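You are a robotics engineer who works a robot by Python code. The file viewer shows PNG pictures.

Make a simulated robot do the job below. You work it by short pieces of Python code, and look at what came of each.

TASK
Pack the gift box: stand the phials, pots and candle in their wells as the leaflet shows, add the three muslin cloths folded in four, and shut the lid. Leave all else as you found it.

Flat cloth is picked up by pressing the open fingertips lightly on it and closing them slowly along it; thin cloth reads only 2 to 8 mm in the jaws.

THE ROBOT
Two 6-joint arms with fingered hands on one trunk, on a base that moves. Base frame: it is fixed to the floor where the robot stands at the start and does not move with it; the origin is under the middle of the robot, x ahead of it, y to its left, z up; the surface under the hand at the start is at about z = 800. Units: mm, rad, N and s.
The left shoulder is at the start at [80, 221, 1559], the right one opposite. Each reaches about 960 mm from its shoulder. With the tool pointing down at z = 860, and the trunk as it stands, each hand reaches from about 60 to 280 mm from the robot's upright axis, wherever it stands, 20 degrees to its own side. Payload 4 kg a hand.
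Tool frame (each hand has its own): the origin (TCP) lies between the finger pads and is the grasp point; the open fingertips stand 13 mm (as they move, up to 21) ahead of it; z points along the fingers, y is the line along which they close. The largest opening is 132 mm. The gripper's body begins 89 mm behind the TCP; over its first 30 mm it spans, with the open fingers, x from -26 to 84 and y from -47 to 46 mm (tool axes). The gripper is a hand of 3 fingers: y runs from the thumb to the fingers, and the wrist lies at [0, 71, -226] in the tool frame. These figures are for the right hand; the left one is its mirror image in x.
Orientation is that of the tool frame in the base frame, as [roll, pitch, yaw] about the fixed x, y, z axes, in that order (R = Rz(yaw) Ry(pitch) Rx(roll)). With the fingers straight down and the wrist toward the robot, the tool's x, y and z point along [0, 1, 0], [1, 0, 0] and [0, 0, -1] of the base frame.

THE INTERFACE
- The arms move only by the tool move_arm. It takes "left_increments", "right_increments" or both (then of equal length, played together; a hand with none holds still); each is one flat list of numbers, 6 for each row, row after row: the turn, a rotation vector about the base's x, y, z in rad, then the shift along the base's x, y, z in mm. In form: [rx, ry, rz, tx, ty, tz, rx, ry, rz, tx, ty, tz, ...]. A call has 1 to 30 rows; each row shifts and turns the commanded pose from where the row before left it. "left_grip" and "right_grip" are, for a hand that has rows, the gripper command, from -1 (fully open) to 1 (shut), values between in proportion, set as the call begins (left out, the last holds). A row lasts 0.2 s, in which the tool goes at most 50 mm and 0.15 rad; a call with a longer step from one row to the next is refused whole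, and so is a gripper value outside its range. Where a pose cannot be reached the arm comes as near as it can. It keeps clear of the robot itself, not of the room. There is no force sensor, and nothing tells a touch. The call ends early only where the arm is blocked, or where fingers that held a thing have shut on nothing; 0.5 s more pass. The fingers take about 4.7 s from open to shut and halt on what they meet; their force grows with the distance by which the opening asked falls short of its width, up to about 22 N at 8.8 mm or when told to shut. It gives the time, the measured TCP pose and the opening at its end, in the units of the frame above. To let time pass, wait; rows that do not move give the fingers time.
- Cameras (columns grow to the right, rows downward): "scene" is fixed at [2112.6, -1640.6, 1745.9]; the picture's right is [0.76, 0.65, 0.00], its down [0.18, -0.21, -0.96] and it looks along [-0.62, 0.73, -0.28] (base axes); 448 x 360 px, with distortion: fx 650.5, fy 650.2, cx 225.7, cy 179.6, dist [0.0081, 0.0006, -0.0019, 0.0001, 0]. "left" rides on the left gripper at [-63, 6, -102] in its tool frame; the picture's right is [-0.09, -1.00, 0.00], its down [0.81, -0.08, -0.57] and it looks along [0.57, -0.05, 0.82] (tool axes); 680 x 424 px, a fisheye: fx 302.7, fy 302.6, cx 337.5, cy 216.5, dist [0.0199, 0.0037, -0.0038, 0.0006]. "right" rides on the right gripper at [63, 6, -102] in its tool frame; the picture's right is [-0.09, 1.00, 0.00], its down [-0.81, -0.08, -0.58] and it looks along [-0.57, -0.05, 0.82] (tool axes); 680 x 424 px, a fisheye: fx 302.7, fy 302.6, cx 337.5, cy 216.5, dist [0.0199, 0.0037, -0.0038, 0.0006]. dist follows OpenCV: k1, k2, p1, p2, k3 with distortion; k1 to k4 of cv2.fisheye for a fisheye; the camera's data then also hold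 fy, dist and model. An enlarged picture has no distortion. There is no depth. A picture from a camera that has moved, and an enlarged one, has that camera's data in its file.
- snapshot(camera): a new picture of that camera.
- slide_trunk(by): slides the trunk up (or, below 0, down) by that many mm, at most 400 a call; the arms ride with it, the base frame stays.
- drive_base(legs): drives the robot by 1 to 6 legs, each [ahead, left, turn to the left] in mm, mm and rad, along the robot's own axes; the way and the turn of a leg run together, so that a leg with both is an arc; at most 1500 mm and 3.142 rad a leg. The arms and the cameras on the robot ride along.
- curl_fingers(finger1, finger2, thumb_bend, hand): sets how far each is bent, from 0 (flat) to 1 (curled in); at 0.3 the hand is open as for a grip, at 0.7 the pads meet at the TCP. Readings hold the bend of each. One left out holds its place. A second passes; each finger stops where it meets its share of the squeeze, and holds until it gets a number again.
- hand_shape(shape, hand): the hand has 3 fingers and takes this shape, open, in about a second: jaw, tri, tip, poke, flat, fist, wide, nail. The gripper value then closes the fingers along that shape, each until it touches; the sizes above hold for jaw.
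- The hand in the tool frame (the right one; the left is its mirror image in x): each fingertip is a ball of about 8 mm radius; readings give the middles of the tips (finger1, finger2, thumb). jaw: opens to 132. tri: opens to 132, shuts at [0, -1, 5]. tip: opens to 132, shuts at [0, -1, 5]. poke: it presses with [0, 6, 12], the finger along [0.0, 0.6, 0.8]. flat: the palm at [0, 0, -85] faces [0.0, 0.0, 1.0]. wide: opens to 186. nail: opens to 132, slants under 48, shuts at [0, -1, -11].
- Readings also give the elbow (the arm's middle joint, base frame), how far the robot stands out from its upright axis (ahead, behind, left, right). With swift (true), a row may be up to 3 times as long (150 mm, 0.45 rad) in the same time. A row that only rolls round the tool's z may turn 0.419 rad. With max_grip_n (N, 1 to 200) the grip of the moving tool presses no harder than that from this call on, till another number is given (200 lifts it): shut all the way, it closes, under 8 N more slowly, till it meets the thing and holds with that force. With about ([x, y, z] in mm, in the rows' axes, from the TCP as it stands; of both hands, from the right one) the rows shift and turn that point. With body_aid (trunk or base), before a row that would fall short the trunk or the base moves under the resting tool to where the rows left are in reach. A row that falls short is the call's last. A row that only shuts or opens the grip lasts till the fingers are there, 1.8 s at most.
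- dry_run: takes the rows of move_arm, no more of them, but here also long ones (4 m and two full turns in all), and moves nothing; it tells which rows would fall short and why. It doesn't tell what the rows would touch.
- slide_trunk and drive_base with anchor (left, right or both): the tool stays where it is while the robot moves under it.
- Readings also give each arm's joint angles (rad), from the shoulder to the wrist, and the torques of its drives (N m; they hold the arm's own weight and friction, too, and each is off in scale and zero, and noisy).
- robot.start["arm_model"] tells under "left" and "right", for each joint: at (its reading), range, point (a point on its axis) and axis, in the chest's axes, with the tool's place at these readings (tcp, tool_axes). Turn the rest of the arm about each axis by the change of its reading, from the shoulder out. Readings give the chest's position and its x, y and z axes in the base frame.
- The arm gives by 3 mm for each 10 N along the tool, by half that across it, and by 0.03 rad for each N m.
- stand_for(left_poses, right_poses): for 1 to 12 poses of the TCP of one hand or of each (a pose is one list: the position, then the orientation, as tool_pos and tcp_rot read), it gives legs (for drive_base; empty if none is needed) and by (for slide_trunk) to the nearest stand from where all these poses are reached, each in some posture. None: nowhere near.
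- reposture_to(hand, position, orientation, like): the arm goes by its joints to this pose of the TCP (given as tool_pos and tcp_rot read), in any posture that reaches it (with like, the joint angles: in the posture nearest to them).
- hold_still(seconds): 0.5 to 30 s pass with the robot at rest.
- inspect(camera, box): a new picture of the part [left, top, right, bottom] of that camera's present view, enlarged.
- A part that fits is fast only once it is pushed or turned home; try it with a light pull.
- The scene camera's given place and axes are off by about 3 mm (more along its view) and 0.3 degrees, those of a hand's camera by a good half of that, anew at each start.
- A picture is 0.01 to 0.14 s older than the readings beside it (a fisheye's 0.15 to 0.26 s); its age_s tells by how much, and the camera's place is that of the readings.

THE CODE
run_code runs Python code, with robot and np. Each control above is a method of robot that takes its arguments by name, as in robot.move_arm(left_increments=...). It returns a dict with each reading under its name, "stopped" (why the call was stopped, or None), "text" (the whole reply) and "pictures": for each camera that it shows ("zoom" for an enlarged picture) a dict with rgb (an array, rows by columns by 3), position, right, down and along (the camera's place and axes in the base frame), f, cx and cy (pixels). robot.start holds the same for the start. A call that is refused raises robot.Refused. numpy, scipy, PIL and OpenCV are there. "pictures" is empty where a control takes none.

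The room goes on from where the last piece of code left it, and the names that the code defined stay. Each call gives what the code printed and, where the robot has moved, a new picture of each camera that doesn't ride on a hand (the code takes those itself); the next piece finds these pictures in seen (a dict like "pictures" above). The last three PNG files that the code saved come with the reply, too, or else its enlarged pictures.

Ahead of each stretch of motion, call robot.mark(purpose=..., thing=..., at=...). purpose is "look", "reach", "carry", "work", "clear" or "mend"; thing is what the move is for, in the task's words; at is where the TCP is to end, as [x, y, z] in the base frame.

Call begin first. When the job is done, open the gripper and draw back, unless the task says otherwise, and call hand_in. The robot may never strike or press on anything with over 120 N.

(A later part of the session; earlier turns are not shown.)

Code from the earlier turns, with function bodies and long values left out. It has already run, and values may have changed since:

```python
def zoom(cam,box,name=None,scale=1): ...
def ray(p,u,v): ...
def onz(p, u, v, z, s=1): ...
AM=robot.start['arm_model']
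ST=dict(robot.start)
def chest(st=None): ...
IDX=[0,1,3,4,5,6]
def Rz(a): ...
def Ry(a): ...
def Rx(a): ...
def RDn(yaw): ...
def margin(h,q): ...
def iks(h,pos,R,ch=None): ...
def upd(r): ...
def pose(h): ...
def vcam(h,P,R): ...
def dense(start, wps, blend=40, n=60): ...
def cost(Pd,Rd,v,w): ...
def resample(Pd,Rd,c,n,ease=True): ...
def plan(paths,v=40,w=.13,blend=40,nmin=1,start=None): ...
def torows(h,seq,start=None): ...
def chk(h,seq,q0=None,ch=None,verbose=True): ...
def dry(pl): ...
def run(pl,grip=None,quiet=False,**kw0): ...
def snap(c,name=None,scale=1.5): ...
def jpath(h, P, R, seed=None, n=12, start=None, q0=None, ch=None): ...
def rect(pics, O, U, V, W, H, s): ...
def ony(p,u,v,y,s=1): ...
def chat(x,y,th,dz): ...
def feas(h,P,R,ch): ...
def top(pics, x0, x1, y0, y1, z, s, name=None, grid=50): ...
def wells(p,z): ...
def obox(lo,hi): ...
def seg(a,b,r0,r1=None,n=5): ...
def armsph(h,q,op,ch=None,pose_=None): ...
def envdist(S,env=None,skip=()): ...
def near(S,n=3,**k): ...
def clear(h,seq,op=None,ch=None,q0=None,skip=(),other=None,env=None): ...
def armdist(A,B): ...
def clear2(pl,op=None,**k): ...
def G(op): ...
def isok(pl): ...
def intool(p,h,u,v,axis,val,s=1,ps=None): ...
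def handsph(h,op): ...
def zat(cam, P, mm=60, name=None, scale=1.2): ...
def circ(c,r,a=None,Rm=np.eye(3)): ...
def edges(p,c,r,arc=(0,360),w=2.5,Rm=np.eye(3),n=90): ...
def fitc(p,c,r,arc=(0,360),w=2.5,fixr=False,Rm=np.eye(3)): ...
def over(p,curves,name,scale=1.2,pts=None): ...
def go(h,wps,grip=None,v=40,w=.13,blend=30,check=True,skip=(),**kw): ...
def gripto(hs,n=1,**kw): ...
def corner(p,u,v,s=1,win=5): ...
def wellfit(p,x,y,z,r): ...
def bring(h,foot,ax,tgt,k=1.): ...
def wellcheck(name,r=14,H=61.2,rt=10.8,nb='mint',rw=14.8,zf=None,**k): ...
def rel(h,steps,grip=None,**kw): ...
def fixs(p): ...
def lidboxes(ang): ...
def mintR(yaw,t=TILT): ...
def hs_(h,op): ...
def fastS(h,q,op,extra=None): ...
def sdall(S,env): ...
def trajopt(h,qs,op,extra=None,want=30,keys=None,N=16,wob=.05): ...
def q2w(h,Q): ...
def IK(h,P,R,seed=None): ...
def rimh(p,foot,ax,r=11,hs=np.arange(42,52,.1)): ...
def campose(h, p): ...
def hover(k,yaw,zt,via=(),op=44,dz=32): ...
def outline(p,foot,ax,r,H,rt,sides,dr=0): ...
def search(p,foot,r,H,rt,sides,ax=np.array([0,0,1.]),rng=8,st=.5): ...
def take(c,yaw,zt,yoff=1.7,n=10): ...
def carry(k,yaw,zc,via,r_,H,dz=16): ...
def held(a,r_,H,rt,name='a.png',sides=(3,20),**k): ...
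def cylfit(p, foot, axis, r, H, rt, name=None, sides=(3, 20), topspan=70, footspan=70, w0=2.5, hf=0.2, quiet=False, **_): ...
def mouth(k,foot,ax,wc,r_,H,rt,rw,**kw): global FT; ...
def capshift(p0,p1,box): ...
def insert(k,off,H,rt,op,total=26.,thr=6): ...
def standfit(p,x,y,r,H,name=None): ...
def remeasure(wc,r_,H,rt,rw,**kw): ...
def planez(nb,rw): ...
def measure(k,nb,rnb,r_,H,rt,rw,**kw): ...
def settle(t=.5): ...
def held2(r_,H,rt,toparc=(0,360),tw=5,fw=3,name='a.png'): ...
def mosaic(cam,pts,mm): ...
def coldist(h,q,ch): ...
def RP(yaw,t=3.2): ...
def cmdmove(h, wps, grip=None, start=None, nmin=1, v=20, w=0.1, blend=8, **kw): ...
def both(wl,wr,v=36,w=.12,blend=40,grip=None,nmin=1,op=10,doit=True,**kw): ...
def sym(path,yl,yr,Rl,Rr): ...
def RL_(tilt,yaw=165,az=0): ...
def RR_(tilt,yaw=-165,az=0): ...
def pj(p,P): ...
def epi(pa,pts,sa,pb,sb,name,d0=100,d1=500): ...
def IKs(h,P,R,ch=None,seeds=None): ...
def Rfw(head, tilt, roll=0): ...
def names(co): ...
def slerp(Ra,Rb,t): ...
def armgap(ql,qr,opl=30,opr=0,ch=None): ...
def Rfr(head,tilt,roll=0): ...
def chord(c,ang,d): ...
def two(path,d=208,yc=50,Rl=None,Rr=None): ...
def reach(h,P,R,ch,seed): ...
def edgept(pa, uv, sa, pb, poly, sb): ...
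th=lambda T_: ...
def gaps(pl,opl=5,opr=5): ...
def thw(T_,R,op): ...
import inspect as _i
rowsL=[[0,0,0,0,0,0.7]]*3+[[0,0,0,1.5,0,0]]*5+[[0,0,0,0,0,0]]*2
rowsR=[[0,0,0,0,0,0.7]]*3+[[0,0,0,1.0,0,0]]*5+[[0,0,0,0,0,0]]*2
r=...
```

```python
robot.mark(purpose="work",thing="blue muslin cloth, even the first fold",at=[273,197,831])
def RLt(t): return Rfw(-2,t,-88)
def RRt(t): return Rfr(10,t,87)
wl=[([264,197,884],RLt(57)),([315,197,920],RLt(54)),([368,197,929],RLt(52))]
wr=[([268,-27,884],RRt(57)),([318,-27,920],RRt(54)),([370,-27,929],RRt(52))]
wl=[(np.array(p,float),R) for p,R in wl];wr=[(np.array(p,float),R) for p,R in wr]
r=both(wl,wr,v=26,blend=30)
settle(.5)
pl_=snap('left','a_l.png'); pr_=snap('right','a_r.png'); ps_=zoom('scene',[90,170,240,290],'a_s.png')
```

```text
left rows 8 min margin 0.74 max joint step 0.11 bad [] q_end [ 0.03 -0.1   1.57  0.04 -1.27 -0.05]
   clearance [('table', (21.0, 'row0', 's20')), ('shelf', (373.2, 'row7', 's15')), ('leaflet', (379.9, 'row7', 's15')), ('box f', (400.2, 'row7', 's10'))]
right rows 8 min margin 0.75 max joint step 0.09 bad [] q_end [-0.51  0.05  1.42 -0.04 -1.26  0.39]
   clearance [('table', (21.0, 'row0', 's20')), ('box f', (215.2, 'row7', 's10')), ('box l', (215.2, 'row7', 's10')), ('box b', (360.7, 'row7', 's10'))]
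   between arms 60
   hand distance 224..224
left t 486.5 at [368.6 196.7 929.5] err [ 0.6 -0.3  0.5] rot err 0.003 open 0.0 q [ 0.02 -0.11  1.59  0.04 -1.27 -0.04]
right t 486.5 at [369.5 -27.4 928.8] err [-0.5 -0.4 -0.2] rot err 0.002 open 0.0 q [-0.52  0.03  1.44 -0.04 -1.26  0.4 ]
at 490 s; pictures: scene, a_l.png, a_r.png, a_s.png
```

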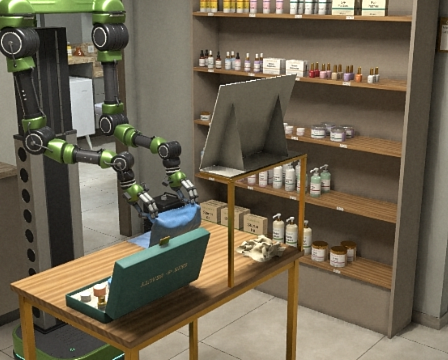

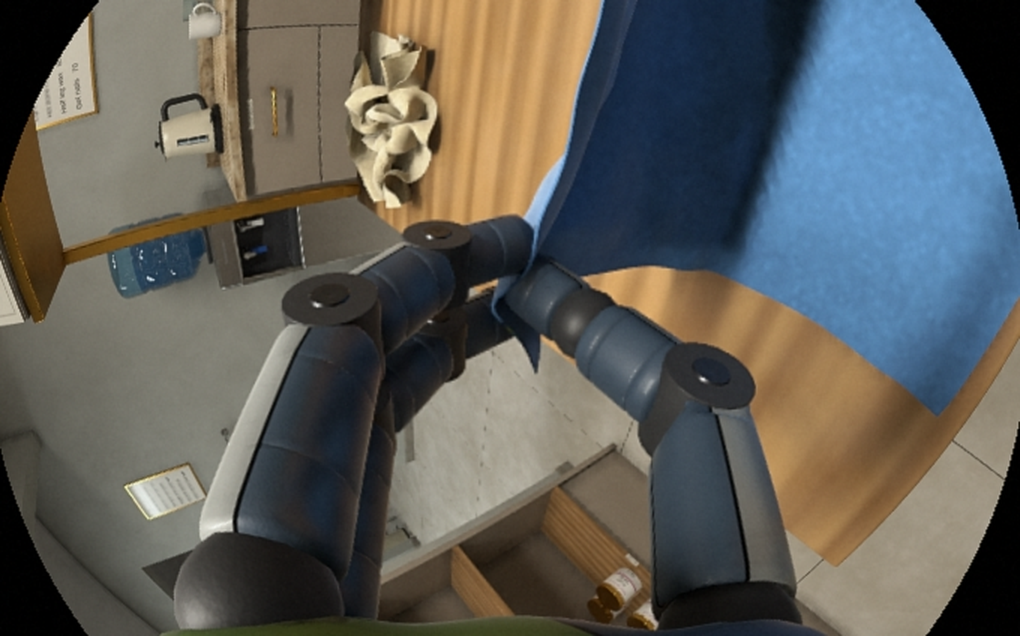

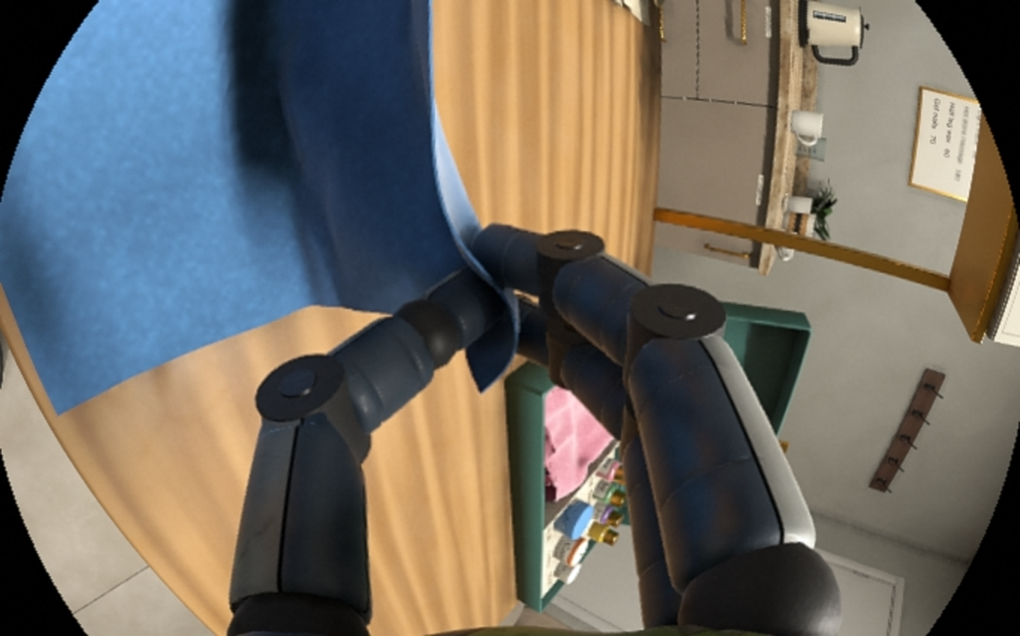

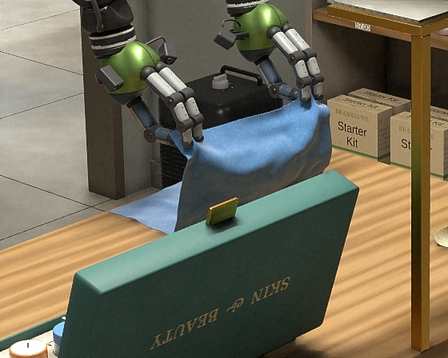

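```python
print(onz(pl_,938,415,802,1.5),onz(pl_,1016,300,802,1.5),onz(pl_,720,272,803,1.5))
print(onz(pr_,57,414,802,1.5),onz(pr_,5,295,802,1.5),onz(pr_,310,306,803,1.5))
# corner tips in tool frame (along rays)
for h,p,uv in(('left',pl_,(538,374)),('right',pr_,(483,393))):
    P,R=pose(h);d=ray(p,uv[0]/1.5,uv[1]/1.5);o=np.array(p['position'])
    for t in (120,130,140,150): 
        X=o+d*t;print(h,t,X-P, np.linalg.norm(X-(P+R@[0,0,4.5])))
cz=zoom('left',[215,10,310,150],'a_c.png',1.6)
```

```text
[244.5  217.79 802.  ] [241.44 161.43 802.  ] [363.62 214.14 803.  ]
[243.05 -56.6  802.  ] [243.62  -5.11 802.  ] [371.99 -61.51 803.  ]
left 120 [-15.89  15.1   -0.29] 24.80328840400172
left 130 [-10.7   21.39  -6.09] 26.009311738555365
left 140 [ -5.52  27.68 -11.88] 30.622956724892198
left 150 [ -0.33  33.97 -17.67] 37.40383215709169
right 120 [-13.62 -20.31   2.68] 27.565608140227436
right 130 [ -7.78 -26.16  -2.94] 29.039602666262436
right 140 [ -1.94 -32.02  -8.57] 33.566863033179295
right 150 [  3.9  -37.87 -14.2 ] 40.1269244368671
at 492 s; pictures: a_c.png
```

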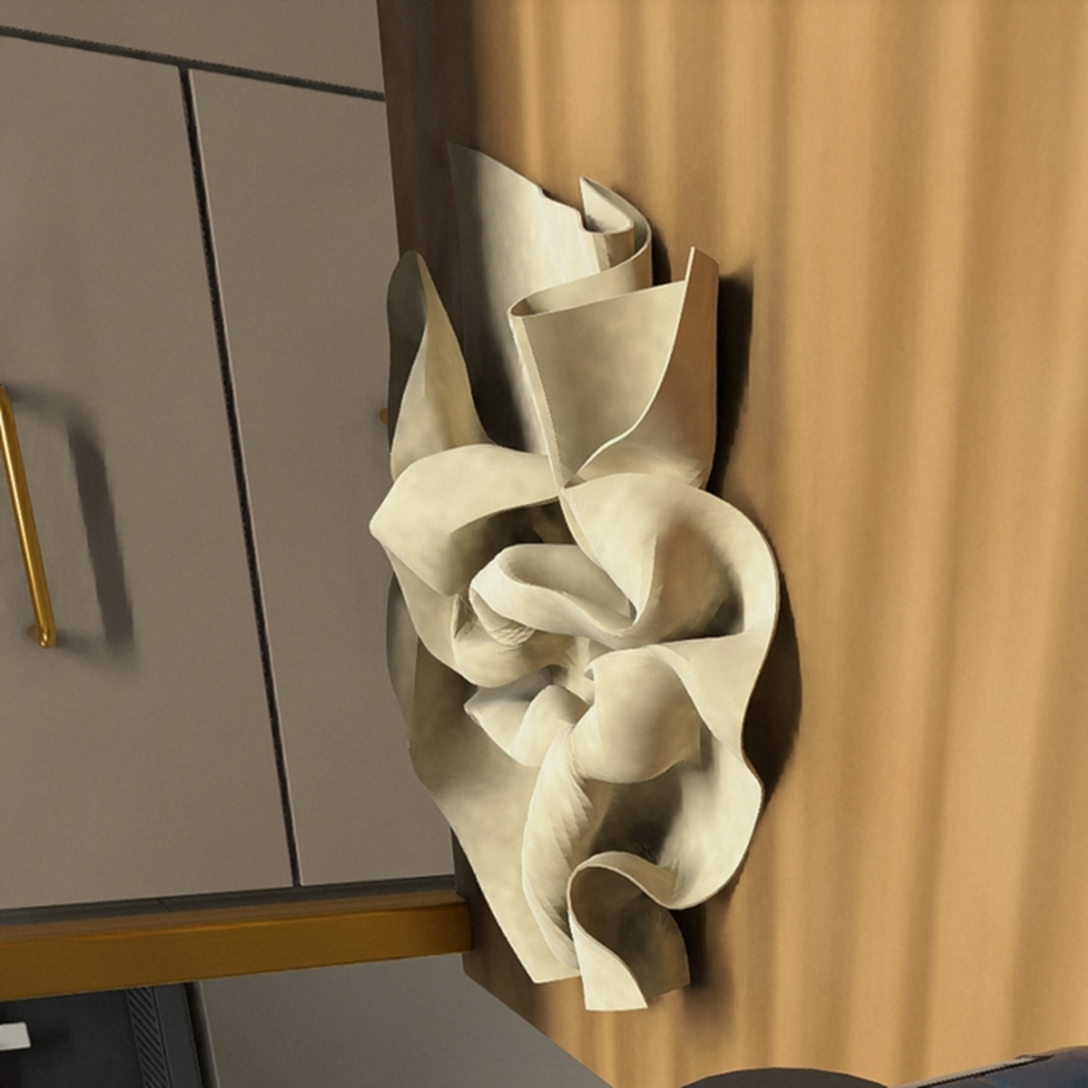

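```python
robot.mark(purpose="work",thing="blue muslin cloth, first fold",at=[272,196,831])
wl=[(np.array([318,196,890.]),RLt(46)),(np.array([272,195.5,831.]),RLt(38))]
wr=[(np.array([319,-27.5,890.]),RRt(46)),(np.array([273,-28,831.]),RRt(38))]
r=both(wl,wr,v=24,blend=30)
settle(.5)
pl_=snap('left','a_l.png'); pr_=snap('right','a_r.png'); ps_=zoom('scene',[90,170,240,290],'a_s.png',1.5)
```

```text
left rows 7 min margin 0.71 max joint step 0.05 bad [] q_end [ 0.02 -0.16  1.42  0.02 -1.29 -0.04]
   clearance [('table', (11.1, 'row6', 's20')), ('shelf', (382.7, 'row0', 's15')), ('leaflet', (389.4, 'row0', 's15')), ('box f', (401.0, 'row0', 's10'))]
right rows 7 min margin 0.73 max joint step 0.05 bad [] q_end [-0.6   0.01  1.24  0.05 -1.27  0.46]
   clearance [('table', (11.1, 'row6', 's20')), ('box f', (217.2, 'row0', 's10')), ('box l', (217.2, 'row0', 's10')), ('insert', (364.2, 'row0', 's10'))]
   between arms 55
   hand distance 224..224
left t 493.5 at [271.6 195.2 830.9] err [-0.4 -0.3 -0.1] rot err 0.003 open 0.0 q [ 0.02 -0.17  1.43  0.02 -1.3  -0.03]
right t 493.5 at [273.1 -27.8 831.2] err [0.1 0.2 0.2] rot err 0.009 open 0.0 q [-0.6   0.    1.26  0.05 -1.27  0.45]
at 498 s; pictures: scene, a_l.png, a_r.png, a_s.png
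```

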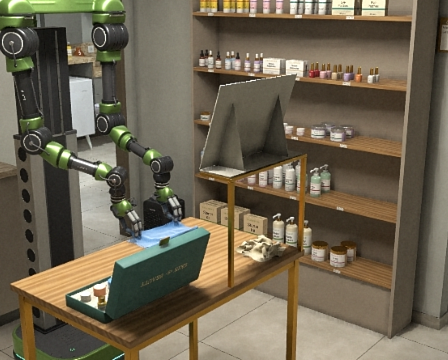

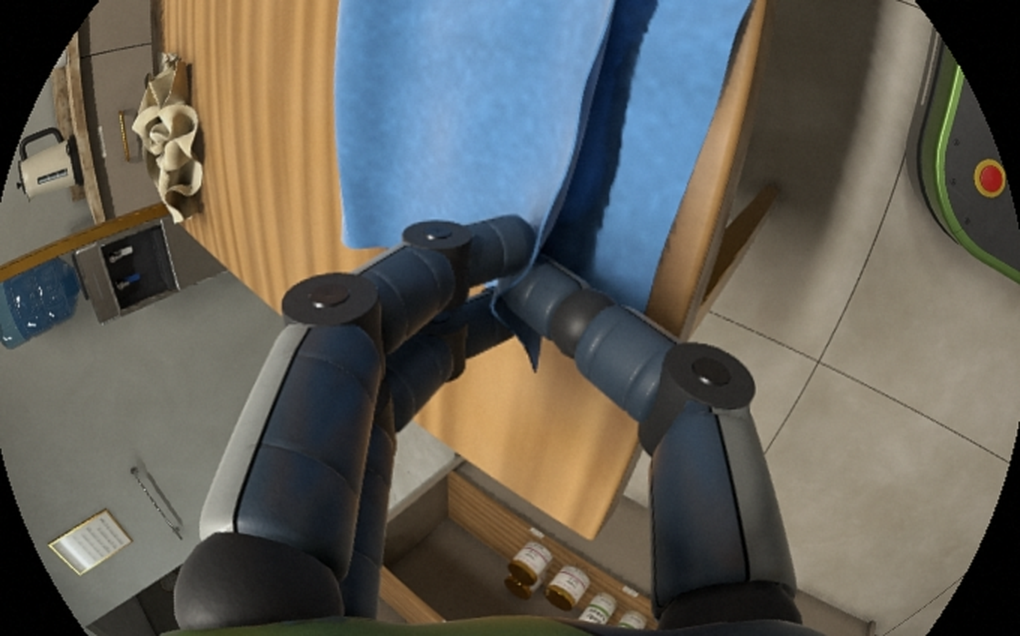

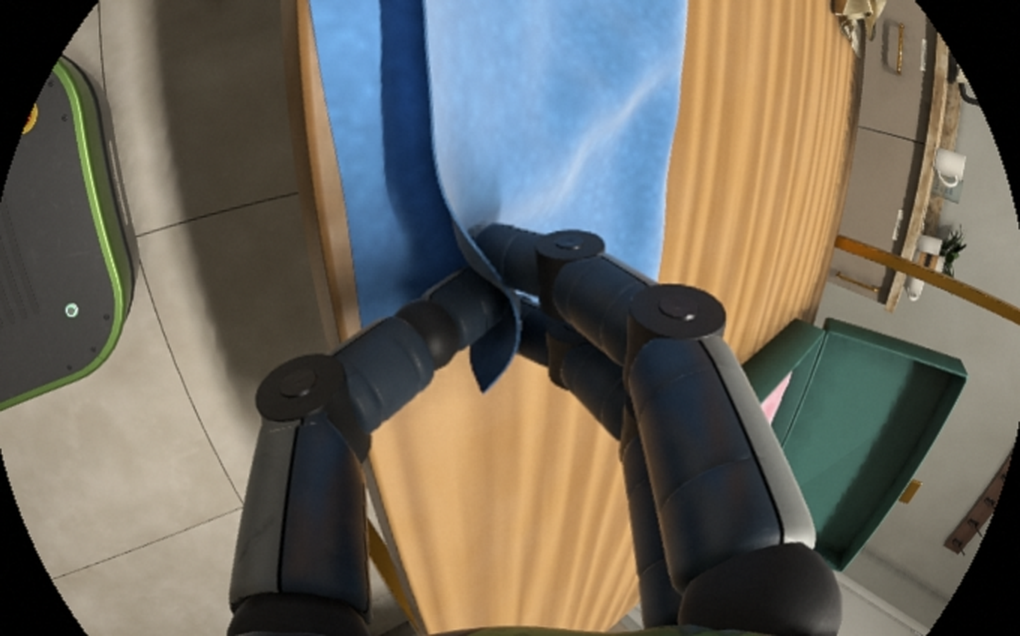

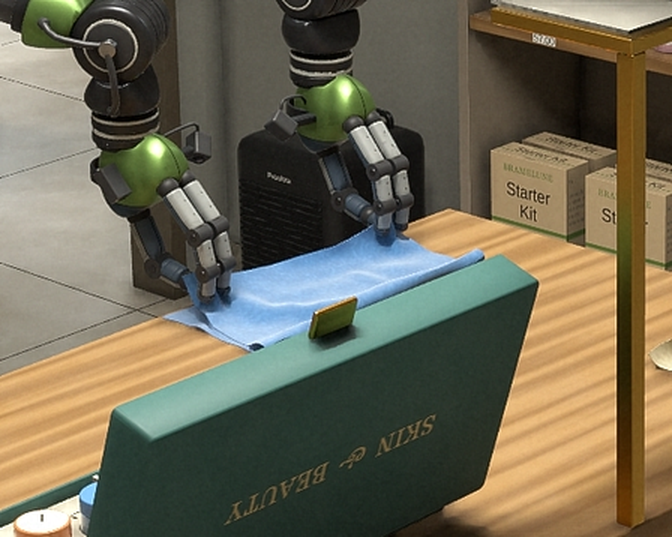

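```python
for uv in((337,50),(335,130),(344,245)): print('L fold',onz(pl_,*uv,811,1.5))
for uv in((687,10),(675,150),(660,280)): print('R fold',onz(pr_,*uv,811,1.5))
for uv in((750,5),(690,190),(647,305)): print('L low',onz(pl_,*uv,802,1.5))
for uv in((309,5),(338,170),(359,325)): print('R low',onz(pr_,*uv,802,1.5))
for uv in((614,5),(590,90),(560,190)): print('L top',onz(pl_,*uv,828,1.5))
for uv in((424,5),(430,130),(445,200)): print('R top',onz(pr_,*uv,828,1.5))
```

```text
L fold [380.02 134.77 811.  ]
L fold [381.55 168.73 811.  ]
L fold [378.54 221.65 811.  ]
R fold [382.88  66.74 811.  ]
R fold [379.23   5.47 811.  ]
R fold [379.16 -54.93 811.  ]
L low [234.43 111.33 802.  ]
L low [239.23 160.25 802.  ]
L low [242.15 196.27 802.  ]
R low [237.59  51.18 802.  ]
R low [242.16   8.07 802.  ]
R low [241.93 -37.14 802.  ]
L top [256.29 120.81 828.  ]
L top [258.86 139.62 828.  ]
L top [262.42 163.43 828.  ]
R top [255.45  45.2  828.  ]
R top [255.98  17.44 828.  ]
R top [258.96   1.02 828.  ]
at 498 s; pictures: none, as the robot has not moved
```

```python
Rw=RP(-95,0.9)
for bx,dz in((-186,10),(-100,-100),(-25,-150),(-25,-50),(-25,10),(-60,-150)):
    ch=chat(bx,-27,0,dz)
    for P in((311,80,813),(311,80,965),(610,-145,933)):
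        qs=IKs('right',P,Rw,ch,seeds=[[ -0.2,0.1,0,1.5,0.3,-1.3,d] for d in(-2,0,2)])
        print(bx,dz,P,[(np.round(q[IDX],2).tolist(),round(margin('right',q),2),round(coldist('right',q,ch))) for q in qs])
print(np.array(AM['right']['range']))
```

```text
-186 10 (311, 80, 813) [([-0.57, 0.56, 0.38, 0.89, -0.69, 1.59], 0.35, 114)]
-186 10 (311, 80, 965) [([-0.57, 0.29, 1.31, 0.57, -1.2, 2.13], 0.81, 114)]
-186 10 (610, -145, 933) []
-100 -100 (311, 80, 813) [([-0.68, 0.1, 1.43, 0.54, -1.09, 2.19], 0.81, 113)]
-100 -100 (311, 80, 965) [([-0.68, 0.13, 1.84, 0.47, -1.47, 2.41], 0.54, 113)]
-100 -100 (610, -145, 933) [([-0.06, 0.75, 0.79, 0.68, -1.45, 1.66], 0.56, 114)]
-25 -150 (311, 80, 813) [([-0.81, -0.06, 1.76, 0.44, -1.17, 2.41], 0.59, 82)]
-25 -150 (311, 80, 965) [([-0.81, 0.04, 2.11, 0.4, -1.58, 2.59], 0.41, 95)]
-25 -150 (610, -145, 933) [([-0.07, 0.49, 1.38, 0.68, -1.71, 1.88], 0.3, 114)]
-25 -50 (311, 80, 813) [([-0.81, -0.02, 1.43, 0.52, -0.91, 2.25], 0.75, 85)]
-25 -50 (311, 80, 965) [([-0.81, -0.04, 1.9, 0.42, -1.31, 2.48], 0.53, 83)]
-25 -50 (610, -145, 933) [([-0.07, 0.48, 1.11, 0.68, -1.48, 1.7], 0.52, 114)]
-25 10 (311, 80, 813) [([-0.81, 0.04, 1.17, 0.62, -0.74, 2.11], 0.9, 95)]
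-25 10 (311, 80, 965) [([-0.81, -0.06, 1.74, 0.44, -1.15, 2.4], 0.6, 82)]
-25 10 (610, -145, 933) [([-0.07, 0.52, 0.85, 0.7, -1.32, 1.57], 0.68, 114)]
-60 -150 (311, 80, 813) [([-0.75, 0.01, 1.69, 0.47, -1.19, 2.34], 0.66, 93)]
-60 -150 (311, 80, 965) [([-0.75, 0.1, 2.03, 0.44, -1.59, 2.54], 0.41, 112)]
-60 -150 (610, -145, 933) [([-0.06, 0.59, 1.21, 0.68, -1.65, 1.83], 0.35, 114)]
[[-1.87  1.87]
 [-1.15  2.16]
 [ 0.    0.  ]
 [ 0.03  2.57]
 [-2.86  2.86]
 [-2.01  2.01]
 [-3.    3.  ]]
at 498 s; pictures: none, as the robot has not moved
```

```python
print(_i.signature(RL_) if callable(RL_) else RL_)
Rlp=RDn(-45)
wl=[(np.array([232,195.5,836.]),RLt(38)),(np.array([205,205,900.]),RLt(34)),(np.array([250,290,1160.]),Rlp)]
wr=[(np.array([233,-28,836.]),RRt(38)),(np.array([195,-28,900.]),RRt(30)),(np.array([148,72,1043.]),Rw)]
pl=plan({'left':wl,'right':wr},v=40,w=.13,blend=25);clear2(pl,40);print(isok(pl))
ch=chat(-25,-27,0,-153)
for R in (RDn(-90),RDn(-45),RDn(0)):
  print([(np.round(q[IDX],2).tolist(),round(margin('left',q),2),round(coldist('left',q,ch))) for q in IKs('left',(413,290,997),R,ch)])
```

```text
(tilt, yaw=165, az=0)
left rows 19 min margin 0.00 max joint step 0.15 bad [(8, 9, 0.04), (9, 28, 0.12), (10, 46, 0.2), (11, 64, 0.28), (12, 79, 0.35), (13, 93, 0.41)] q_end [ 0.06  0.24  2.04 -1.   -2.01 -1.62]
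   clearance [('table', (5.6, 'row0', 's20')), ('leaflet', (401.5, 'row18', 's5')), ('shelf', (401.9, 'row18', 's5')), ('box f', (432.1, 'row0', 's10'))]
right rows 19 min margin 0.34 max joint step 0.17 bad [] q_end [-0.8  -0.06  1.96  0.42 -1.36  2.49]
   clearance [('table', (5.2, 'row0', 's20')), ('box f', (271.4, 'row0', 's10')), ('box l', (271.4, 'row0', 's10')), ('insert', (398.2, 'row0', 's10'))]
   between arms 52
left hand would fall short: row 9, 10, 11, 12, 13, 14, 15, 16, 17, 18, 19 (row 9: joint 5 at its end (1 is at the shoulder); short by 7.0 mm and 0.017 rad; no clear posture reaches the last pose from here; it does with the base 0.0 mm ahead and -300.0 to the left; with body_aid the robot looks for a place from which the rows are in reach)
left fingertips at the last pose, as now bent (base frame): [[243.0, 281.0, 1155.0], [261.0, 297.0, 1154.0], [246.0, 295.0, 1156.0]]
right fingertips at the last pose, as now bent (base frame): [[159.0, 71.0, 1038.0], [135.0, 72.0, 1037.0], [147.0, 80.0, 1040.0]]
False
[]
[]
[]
at 502 s; pictures: scene
```

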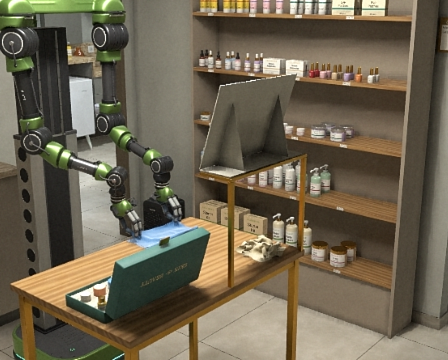

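```python
Rlp=Rfw(-12,42,-88)
wl=[(np.array([232,195.5,838.]),RLt(38)),(np.array([208,205,900.]),RLt(38)),(np.array([270,285,1130.]),Rlp)]
wr=[(np.array([233,-28,838.]),RRt(38)),(np.array([195,-28,900.]),RRt(30)),(np.array([148,72,1043.]),Rw)]
pl=plan({'left':wl,'right':wr},v=40,w=.13,blend=25);clear2(pl,24);ok=isok(pl);print(ok)
if ok:
    robot.mark(purpose="clear",thing="blue muslin cloth",at=[148,72,1043])
    gripto({'left':G(24),'right':G(24)},4)
    pl=plan({'left':wl,'right':wr},v=40,w=.13,blend=25)
    n=len(pl['left']);k=6
    run({h:pl[h][:k] for h in pl})
    pl_=snap('left','a_l.png'); pr_=snap('right','a_r.png');ps_=zoom('scene',[90,170,240,290],'a_s.png',1.5)
    plrest={h:pl[h][k:] for h in pl}
```

```text
left rows 19 min margin 0.00 max joint step 0.15 bad [(16, 11, 0.05), (17, 22, 0.09), (18, 28, 0.12)] q_end [ 0.38 -0.12  2.27  0.04 -2.01 -0.55]
   clearance [('table', (10.0, 'row0', 's20')), ('shelf', (410.4, 'row18', 's0')), ('leaflet', (410.7, 'row18', 's0')), ('box f', (435.3, 'row0', 's10'))]
right rows 19 min margin 0.34 max joint step 0.17 bad [] q_end [-0.8  -0.06  1.96  0.42 -1.36  2.49]
   clearance [('table', (10.2, 'row0', 's20')), ('box f', (276.1, 'row0', 's10')), ('box l', (276.1, 'row0', 's10')), ('insert', (401.1, 'row0', 's10'))]
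   between arms 52
left hand would fall short: row 17, 18 (row 17: joint 5 at its end (1 is at the shoulder); short by 10.0 mm and 0.0 rad; no clear posture reaches the last pose from here; it does with the base -200.0 mm ahead and 0.0 to the left; it does with the tool turned by [0.105, -0.209, 0.122] rad about the base axes; with body_aid the robot looks for a place from which the rows are in reach)
left fingertips at the last pose, as now bent (base frame): [[273.0, 272.0, 1128.0], [278.0, 296.0, 1127.0], [268.0, 285.0, 1123.0]]
right fingertips at the last pose, as now bent (base frame): [[159.0, 71.0, 1038.0], [135.0, 73.0, 1037.0], [147.0, 81.0, 1040.0]]
False
at 503 s; pictures: scene
```

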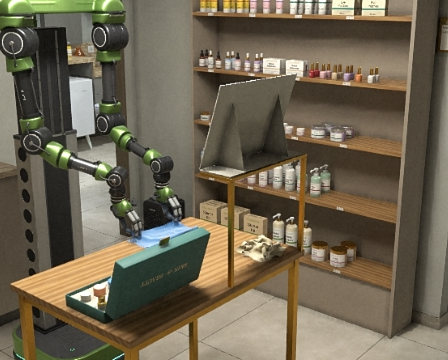

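```python
Rlp=Rfw(-10,56,-88)
wl=[(np.array([232,195.5,838.]),RLt(38)),(np.array([208,205,900.]),RLt(41)),(np.array([290,270,1110.]),Rlp)]
pl=plan({'left':wl,'right':wr},v=40,w=.13,blend=25);clear2(pl,24);ok=isok(pl);print(ok)
if ok:
    robot.mark(purpose="clear",thing="blue muslin cloth",at=[148,72,1043])
    gripto({'left':G(24),'right':G(24)},4)
    pl=plan({'left':wl,'right':wr},v=40,w=.13,blend=25)
    n=len(pl['left']);k=6
    run({h:pl[h][:k] for h in pl})
    pl_=snap('left','a_l.png'); pr_=snap('right','a_r.png');ps_=zoom('scene',[90,170,240,290],'a_s.png',1.5)
    plrest={h:pl[h][k:] for h in pl}
```

```text
left rows 19 min margin 0.27 max joint step 0.15 bad [] q_end [ 0.39 -0.26  2.23  0.17 -1.74 -0.5 ]
   clearance [('table', (10.0, 'row0', 's20')), ('shelf', (394.6, 'row18', 's0')), ('leaflet', (395.6, 'row18', 's0')), ('box f', (435.3, 'row0', 's10'))]
right rows 19 min margin 0.34 max joint step 0.17 bad [] q_end [-0.8  -0.06  1.96  0.42 -1.36  2.49]
   clearance [('table', (10.2, 'row0', 's20')), ('box f', (276.1, 'row0', 's10')), ('box l', (276.1, 'row0', 's10')), ('insert', (401.1, 'row0', 's10'))]
   between arms 47
True
left t 504.7 opening 24.3 tips [[-11.9, 20.3, 6.6], [12.5, 19.9, 5.0], [0.0, -21.0, 4.2]] at [271.7, 195.2, 831.0] None
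right t 504.7 opening 24.1 tips [[12.2, 20.5, 4.5], [-11.6, 19.4, 5.1], [0.5, -21.2, 4.7]] at [273.2, -27.9, 831.3] None
left t 506.5 at [220.9 215.3 932.9] err [0.08 0.14 0.07] rot err 0.003 open 24.3 q [ 0.13 -0.42  1.91  0.04 -1.43 -0.17]
right t 506.5 at [186.6 -12.7 922.6] err [-1.05 -0.33  0.24] rot err 0.006 open 24.1 q [-0.73 -0.13  1.71  0.24 -1.67  0.89]
at 506 s; pictures: scene, a_l.png, a_r.png, a_s.png
```

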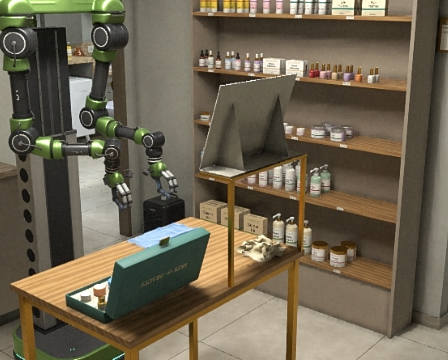

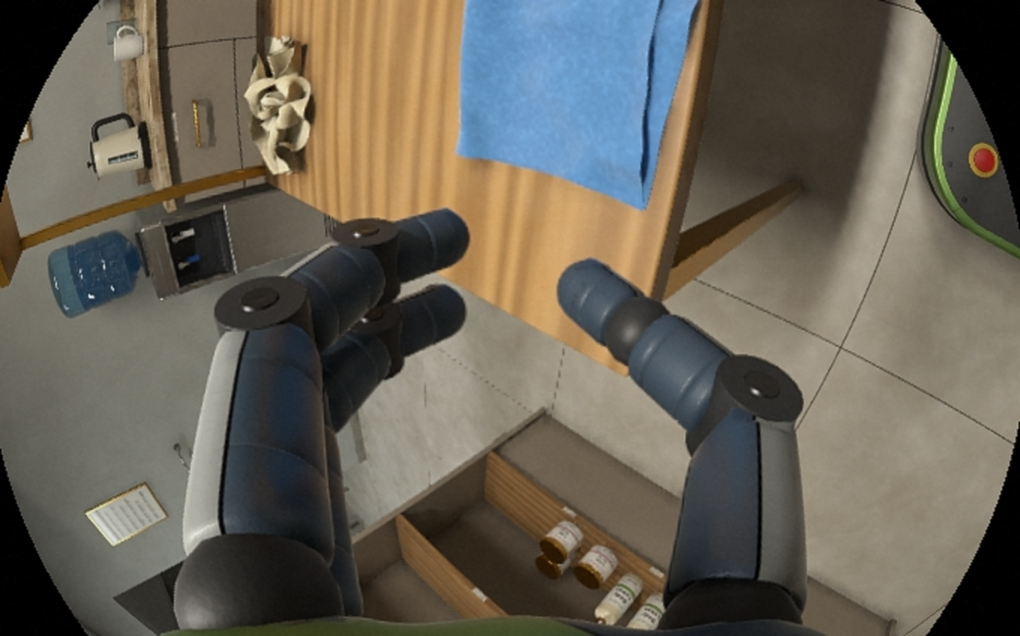

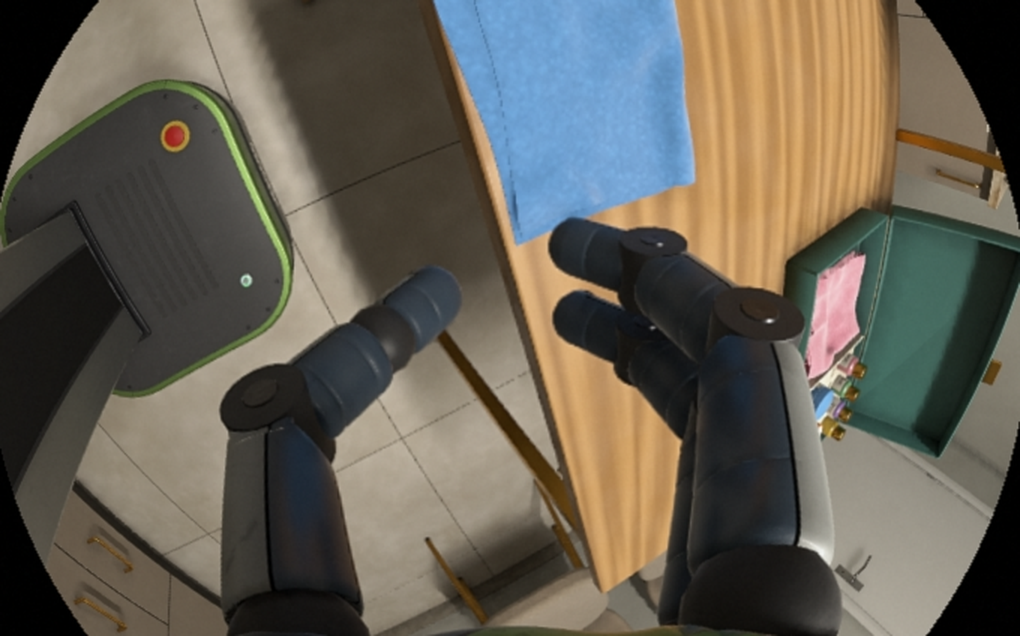

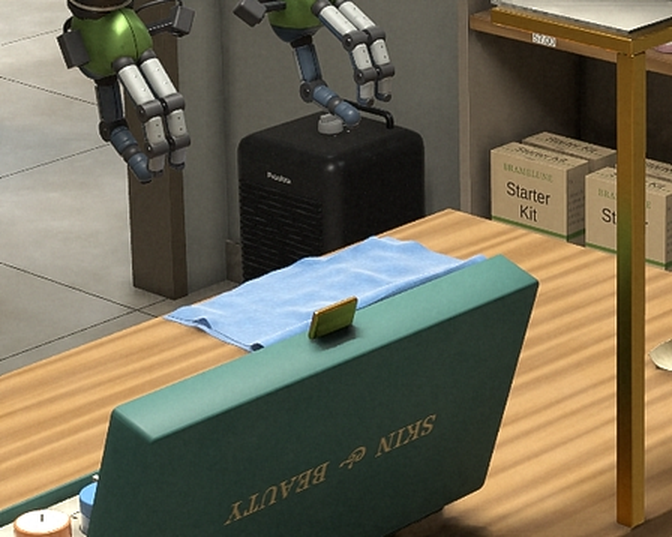

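```python
cs=[onz(pl_,645,208,803,1.5),onz(pl_,458,155,810,1.5),onz(pr_,518,243,803,1.5),onz(pr_,694,183,810,1.5)]
print(np.round(cs,1),np.mean(cs,0))
cz2=zoom('left',[150,15,230,125],'a_c.png',1.5)
top([pl_,pr_],200,420,-100,260,804,2.5,'a_t.png')
robot.mark(purpose="reach",thing="blue muslin cloth, centre of the strip",at=[311,80,813])
run(plrest,grip={'right':G(72)})
c=chest()[0];print(chest())
```

```text
[[245.1 218.8 803. ]
 [379.8 219.5 810. ]
 [240.5 -54.9 803. ]
 [373.8 -62.6 810. ]] [309.82  80.2  806.5 ]
left t 509.5 at [ 290.1  270.8 1109.8] err [ 0.1  0.8 -0.2] rot err 0.005 open 24.3 q [ 0.4  -0.27  2.24  0.17 -1.75 -0.5 ]
right t 509.5 at [ 148.    72.4 1043.6] err [0.  0.4 0.6] rot err 0.003 open 72.4 q [-0.81 -0.07  1.98  0.41 -1.36  2.5 ]
(array([-177.6,  -26.5, 1569.4]), array([[ 1.  , -0.01,  0.  ],
       [ 0.01,  1.  ,  0.  ],
       [-0.  , -0.  ,  1.  ]]))
at 510 s; pictures: scene, a_c.png, a_t.png
```

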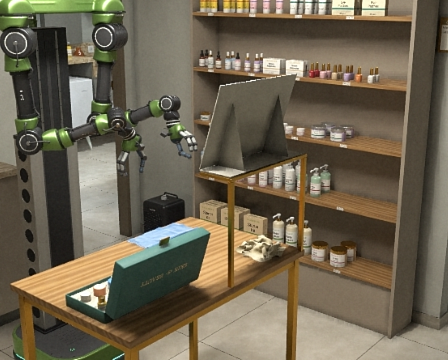

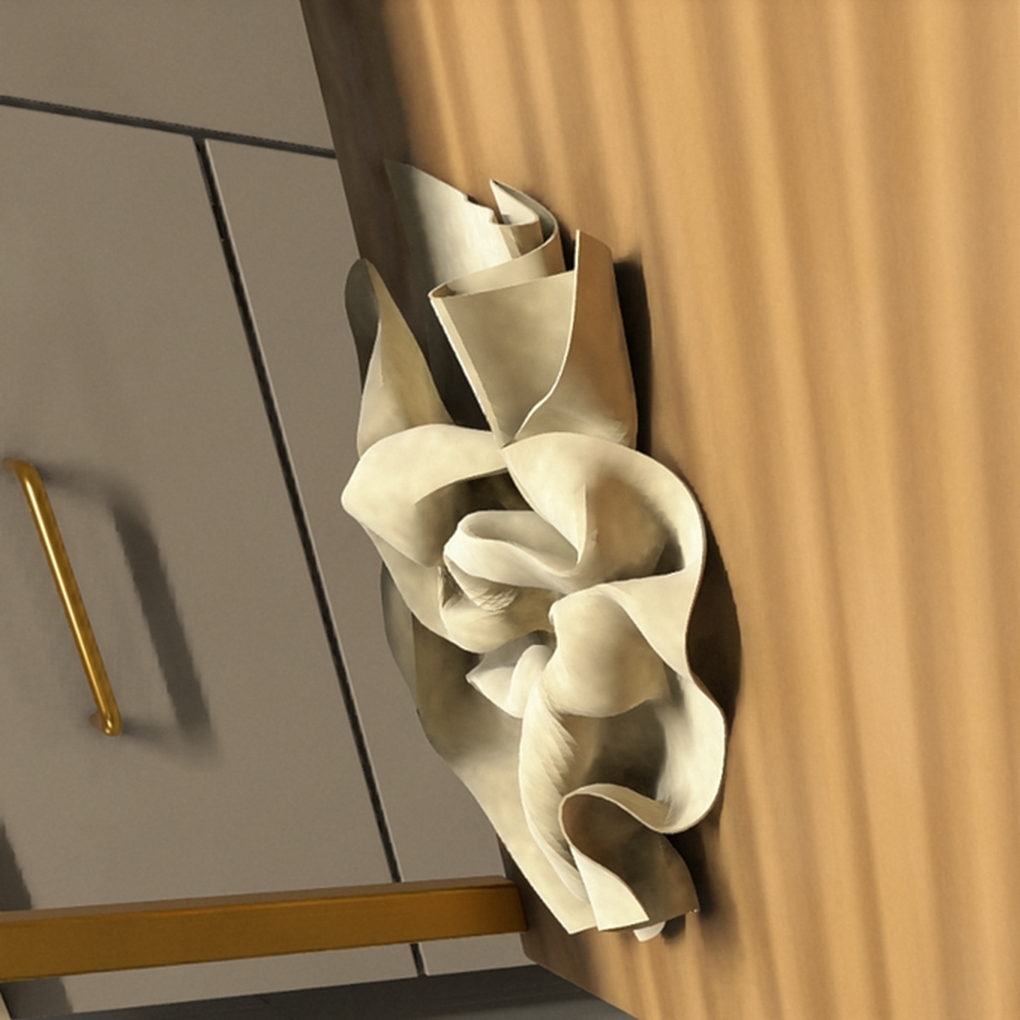

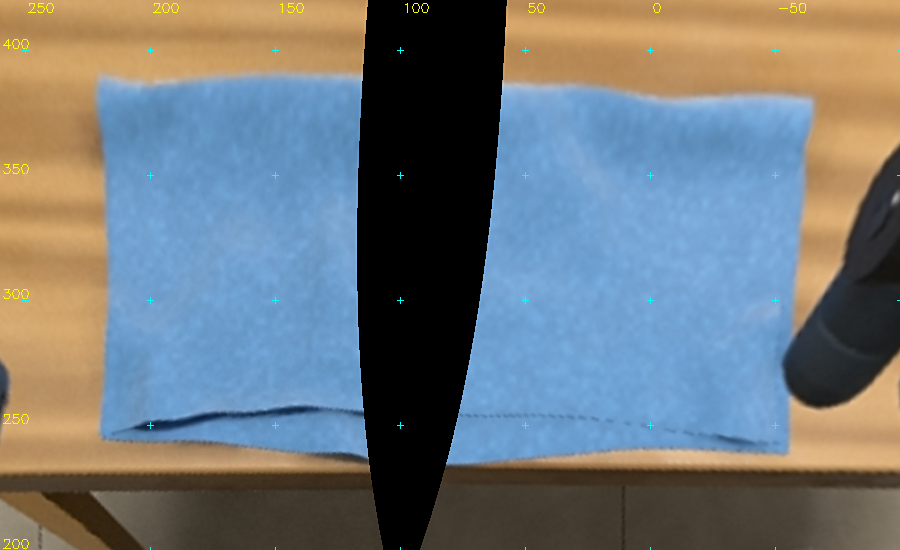

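```python
robot.mark(purpose="reach",thing="blue muslin cloth, centre of the strip",at=[311,80,813])
r=upd(robot.drive_base(legs=[[162,0,0]]));print(r['stopped'],chest(),pose('right')[0],pose('left')[0])
r=upd(robot.slide_trunk(by=-160));print(r['stopped'],chest()[0],pose('right')[0],pose('left')[0])
settle(.5)
pr_=snap('right','a_r.png');pl_=snap('left','a_l.png')
top([pr_],200,420,-100,260,804,2.5,'a_t.png')
```

```text
None (array([ -19.1,  -25.5, 1569.4]), array([[ 1.  , -0.01,  0.  ],
       [ 0.01,  1.  ,  0.  ],
       [-0.  , -0.  ,  1.  ]])) [ 306.4   73.9 1043.9] [ 448.3  271.9 1110.1]
None [ -17.8  -25.4 1409.6] [307.6  74.3 884.6] [449.7 272.  950.2]
at 515 s; pictures: scene, a_r.png, a_l.png, a_t.png
```

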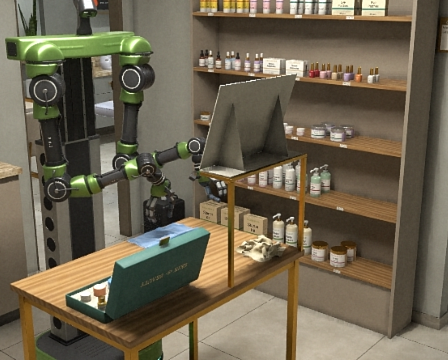

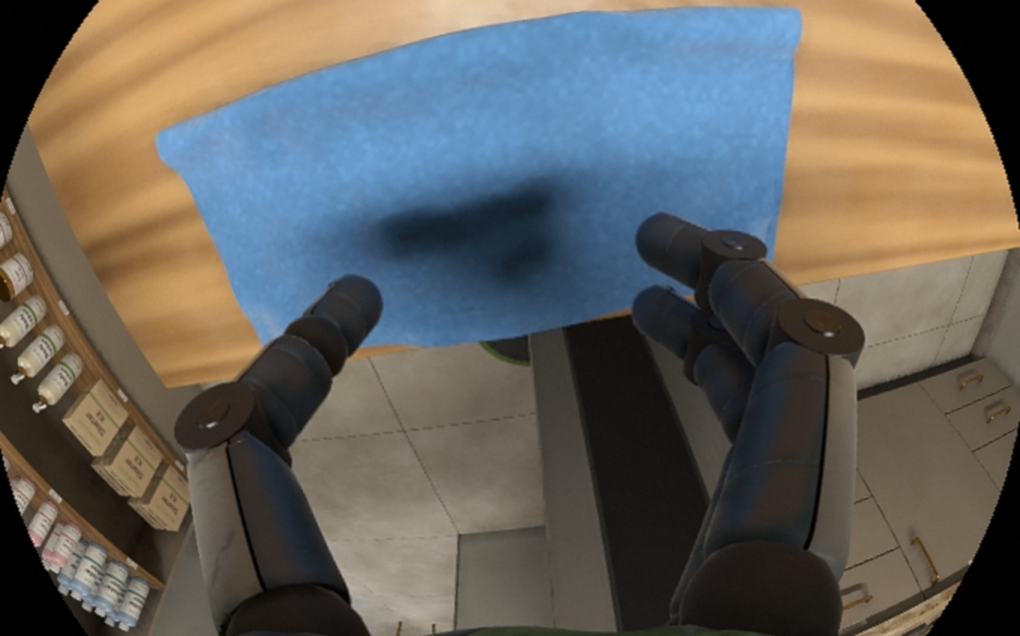

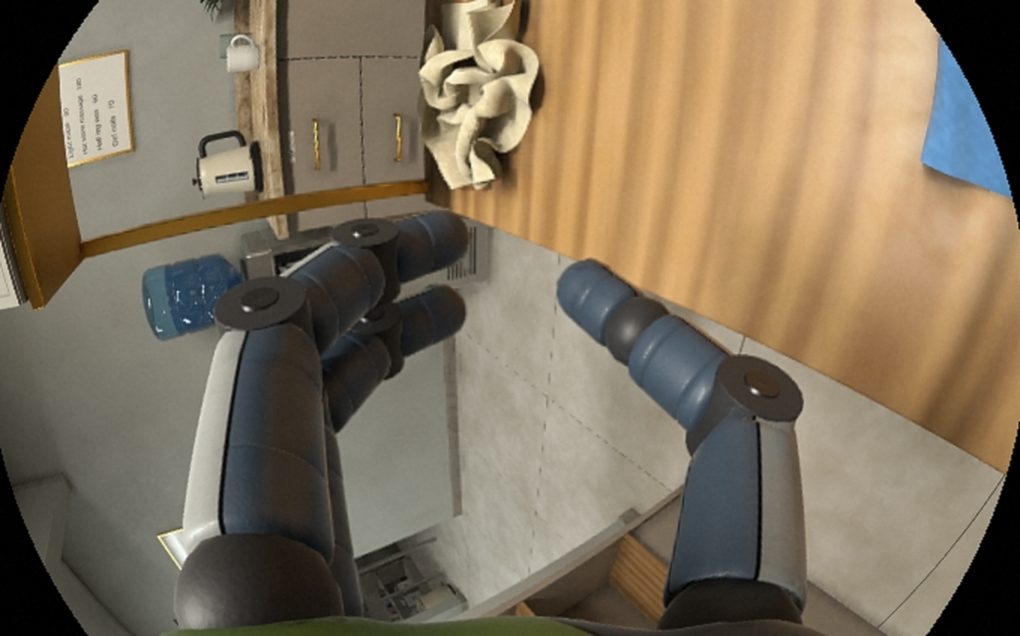

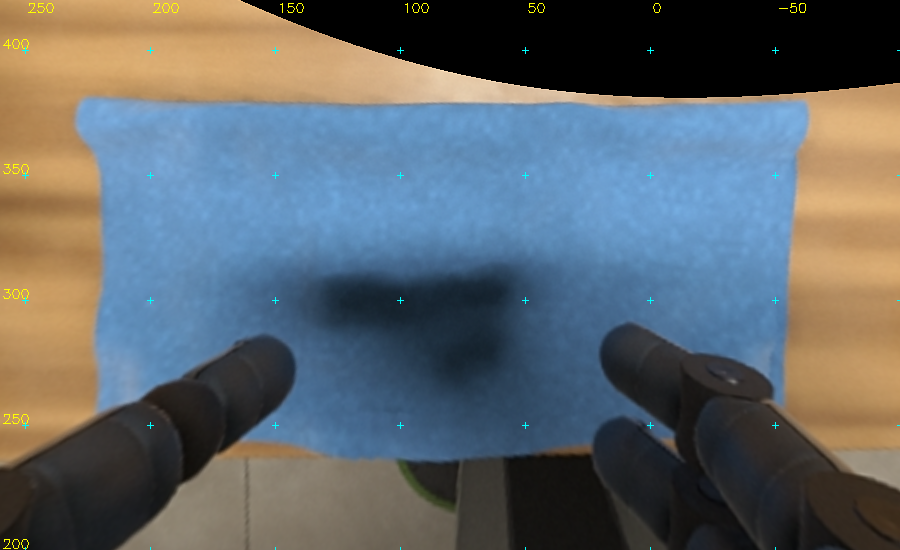

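```python
Rw=RP(-91,0.9);Pw=np.array([311,82,813.])
robot.mark(purpose="reach",thing="blue muslin cloth, centre of the strip",at=Pw.tolist())
pl=plan({'right':[(Pw+[0,0,30],Rw),(Pw+[0,0,9],Rw)]},v=22,w=.1,blend=10)
pl['right']+= [(Pw+[0,0,5],Rw),(Pw+[0,0,2],Rw),(Pw,Rw)]
r=run(pl)
print(ST['right_fingertips'])
gripto({'right':G(34)},8,max_grip_n=7)
gripto({'right':G(12)},3,max_grip_n=12)
pr_=snap('right','a_r.png')
```

```text
right t 516.5 at [310.8  82.3 815.8] err [-0.2  0.3  2.8] rot err 0.004 open 71.4 q [-0.81 -0.06  1.77  0.47 -1.2   2.34]
[[12.5, 43.8, 5.0], [-12.0, 44.2, 4.9], [-0.9, -43.9, 3.9]]
right t 518.9 opening 28.3 tips [[12.4, 19.8, 4.9], [-11.9, 20.8, 4.1], [-0.3, -20.5, 2.8]] at [310.5, 82.0, 815.1] None
right t 520.4 opening 12.2 tips [[11.8, 9.5, 2.2], [-12.6, 8.4, 2.6], [-0.1, -8.4, 0.9]] at [310.4, 81.7, 813.6] None
at 520 s; pictures: scene, a_r.png
```

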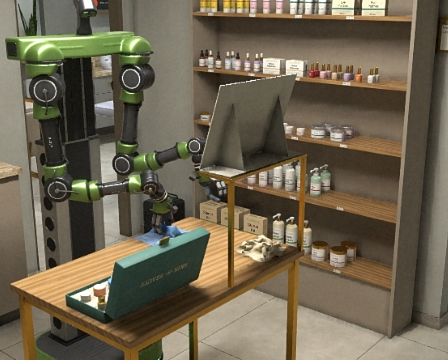

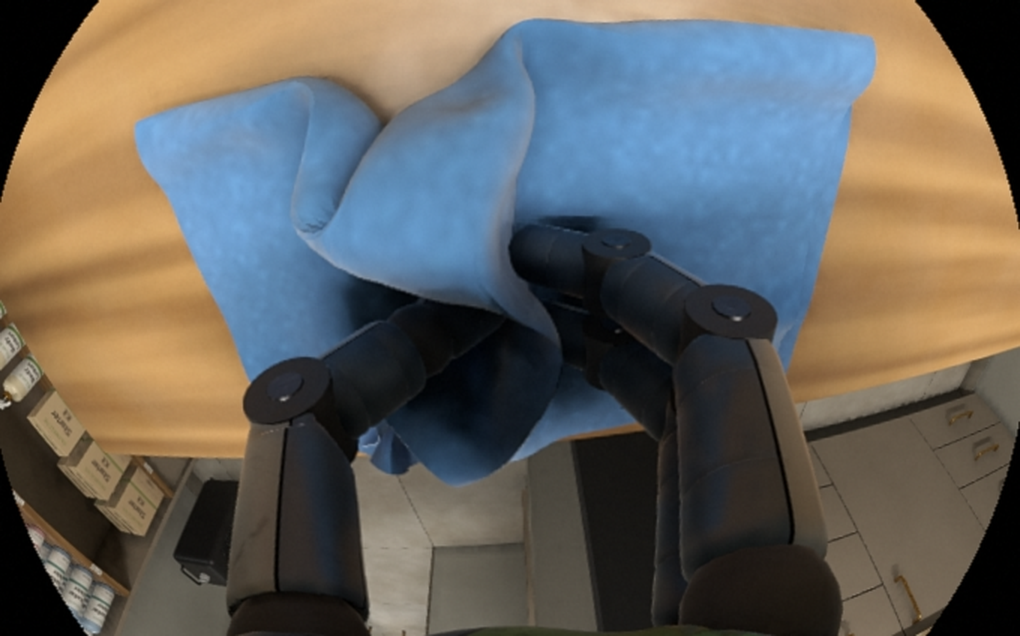

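```python
robot.mark(purpose="work",thing="blue muslin cloth, second fold",at=[311,82,965])
cmdmove('right',[(Pw+[0,0,4],Rw)],grip=1,start=(Pw,Rw),nmin=3,max_grip_n=200)
go('right',[(Pw+[0,0,152],Rw)],v=18)
settle(.8)
print(ST['right_opening'])
pr_=snap('right','a_r.png');pl_=snap('left','a_l.png');ps_=zat('scene',(311,82,900),150,'a_s.png',1.5)
```

```text
right t 522.0 at [309.8, 81.4, 816.7] err [-1.2 -0.6 -0.3] open 8.4 None
right rows 10 min margin 0.40 max joint step 0.04 bad [] q_end [-0.8   0.04  2.1   0.45 -1.6   2.53]
   clearance [('table', (11.7, 'row0', 's20')), ('box f', (284.7, 'row0', 's45')), ('box l', (284.7, 'row0', 's45')), ('shelf', (313.5, 'row9', 's44'))]
right t 524.5 at [310.7  82.1 965. ] err [-0.3  0.1  0. ] rot err 0.002 open 8.4 q [-0.81  0.04  2.11  0.44 -1.61  2.54]
8.4
at 526 s; pictures: scene, a_r.png, a_l.png, a_s.png
```

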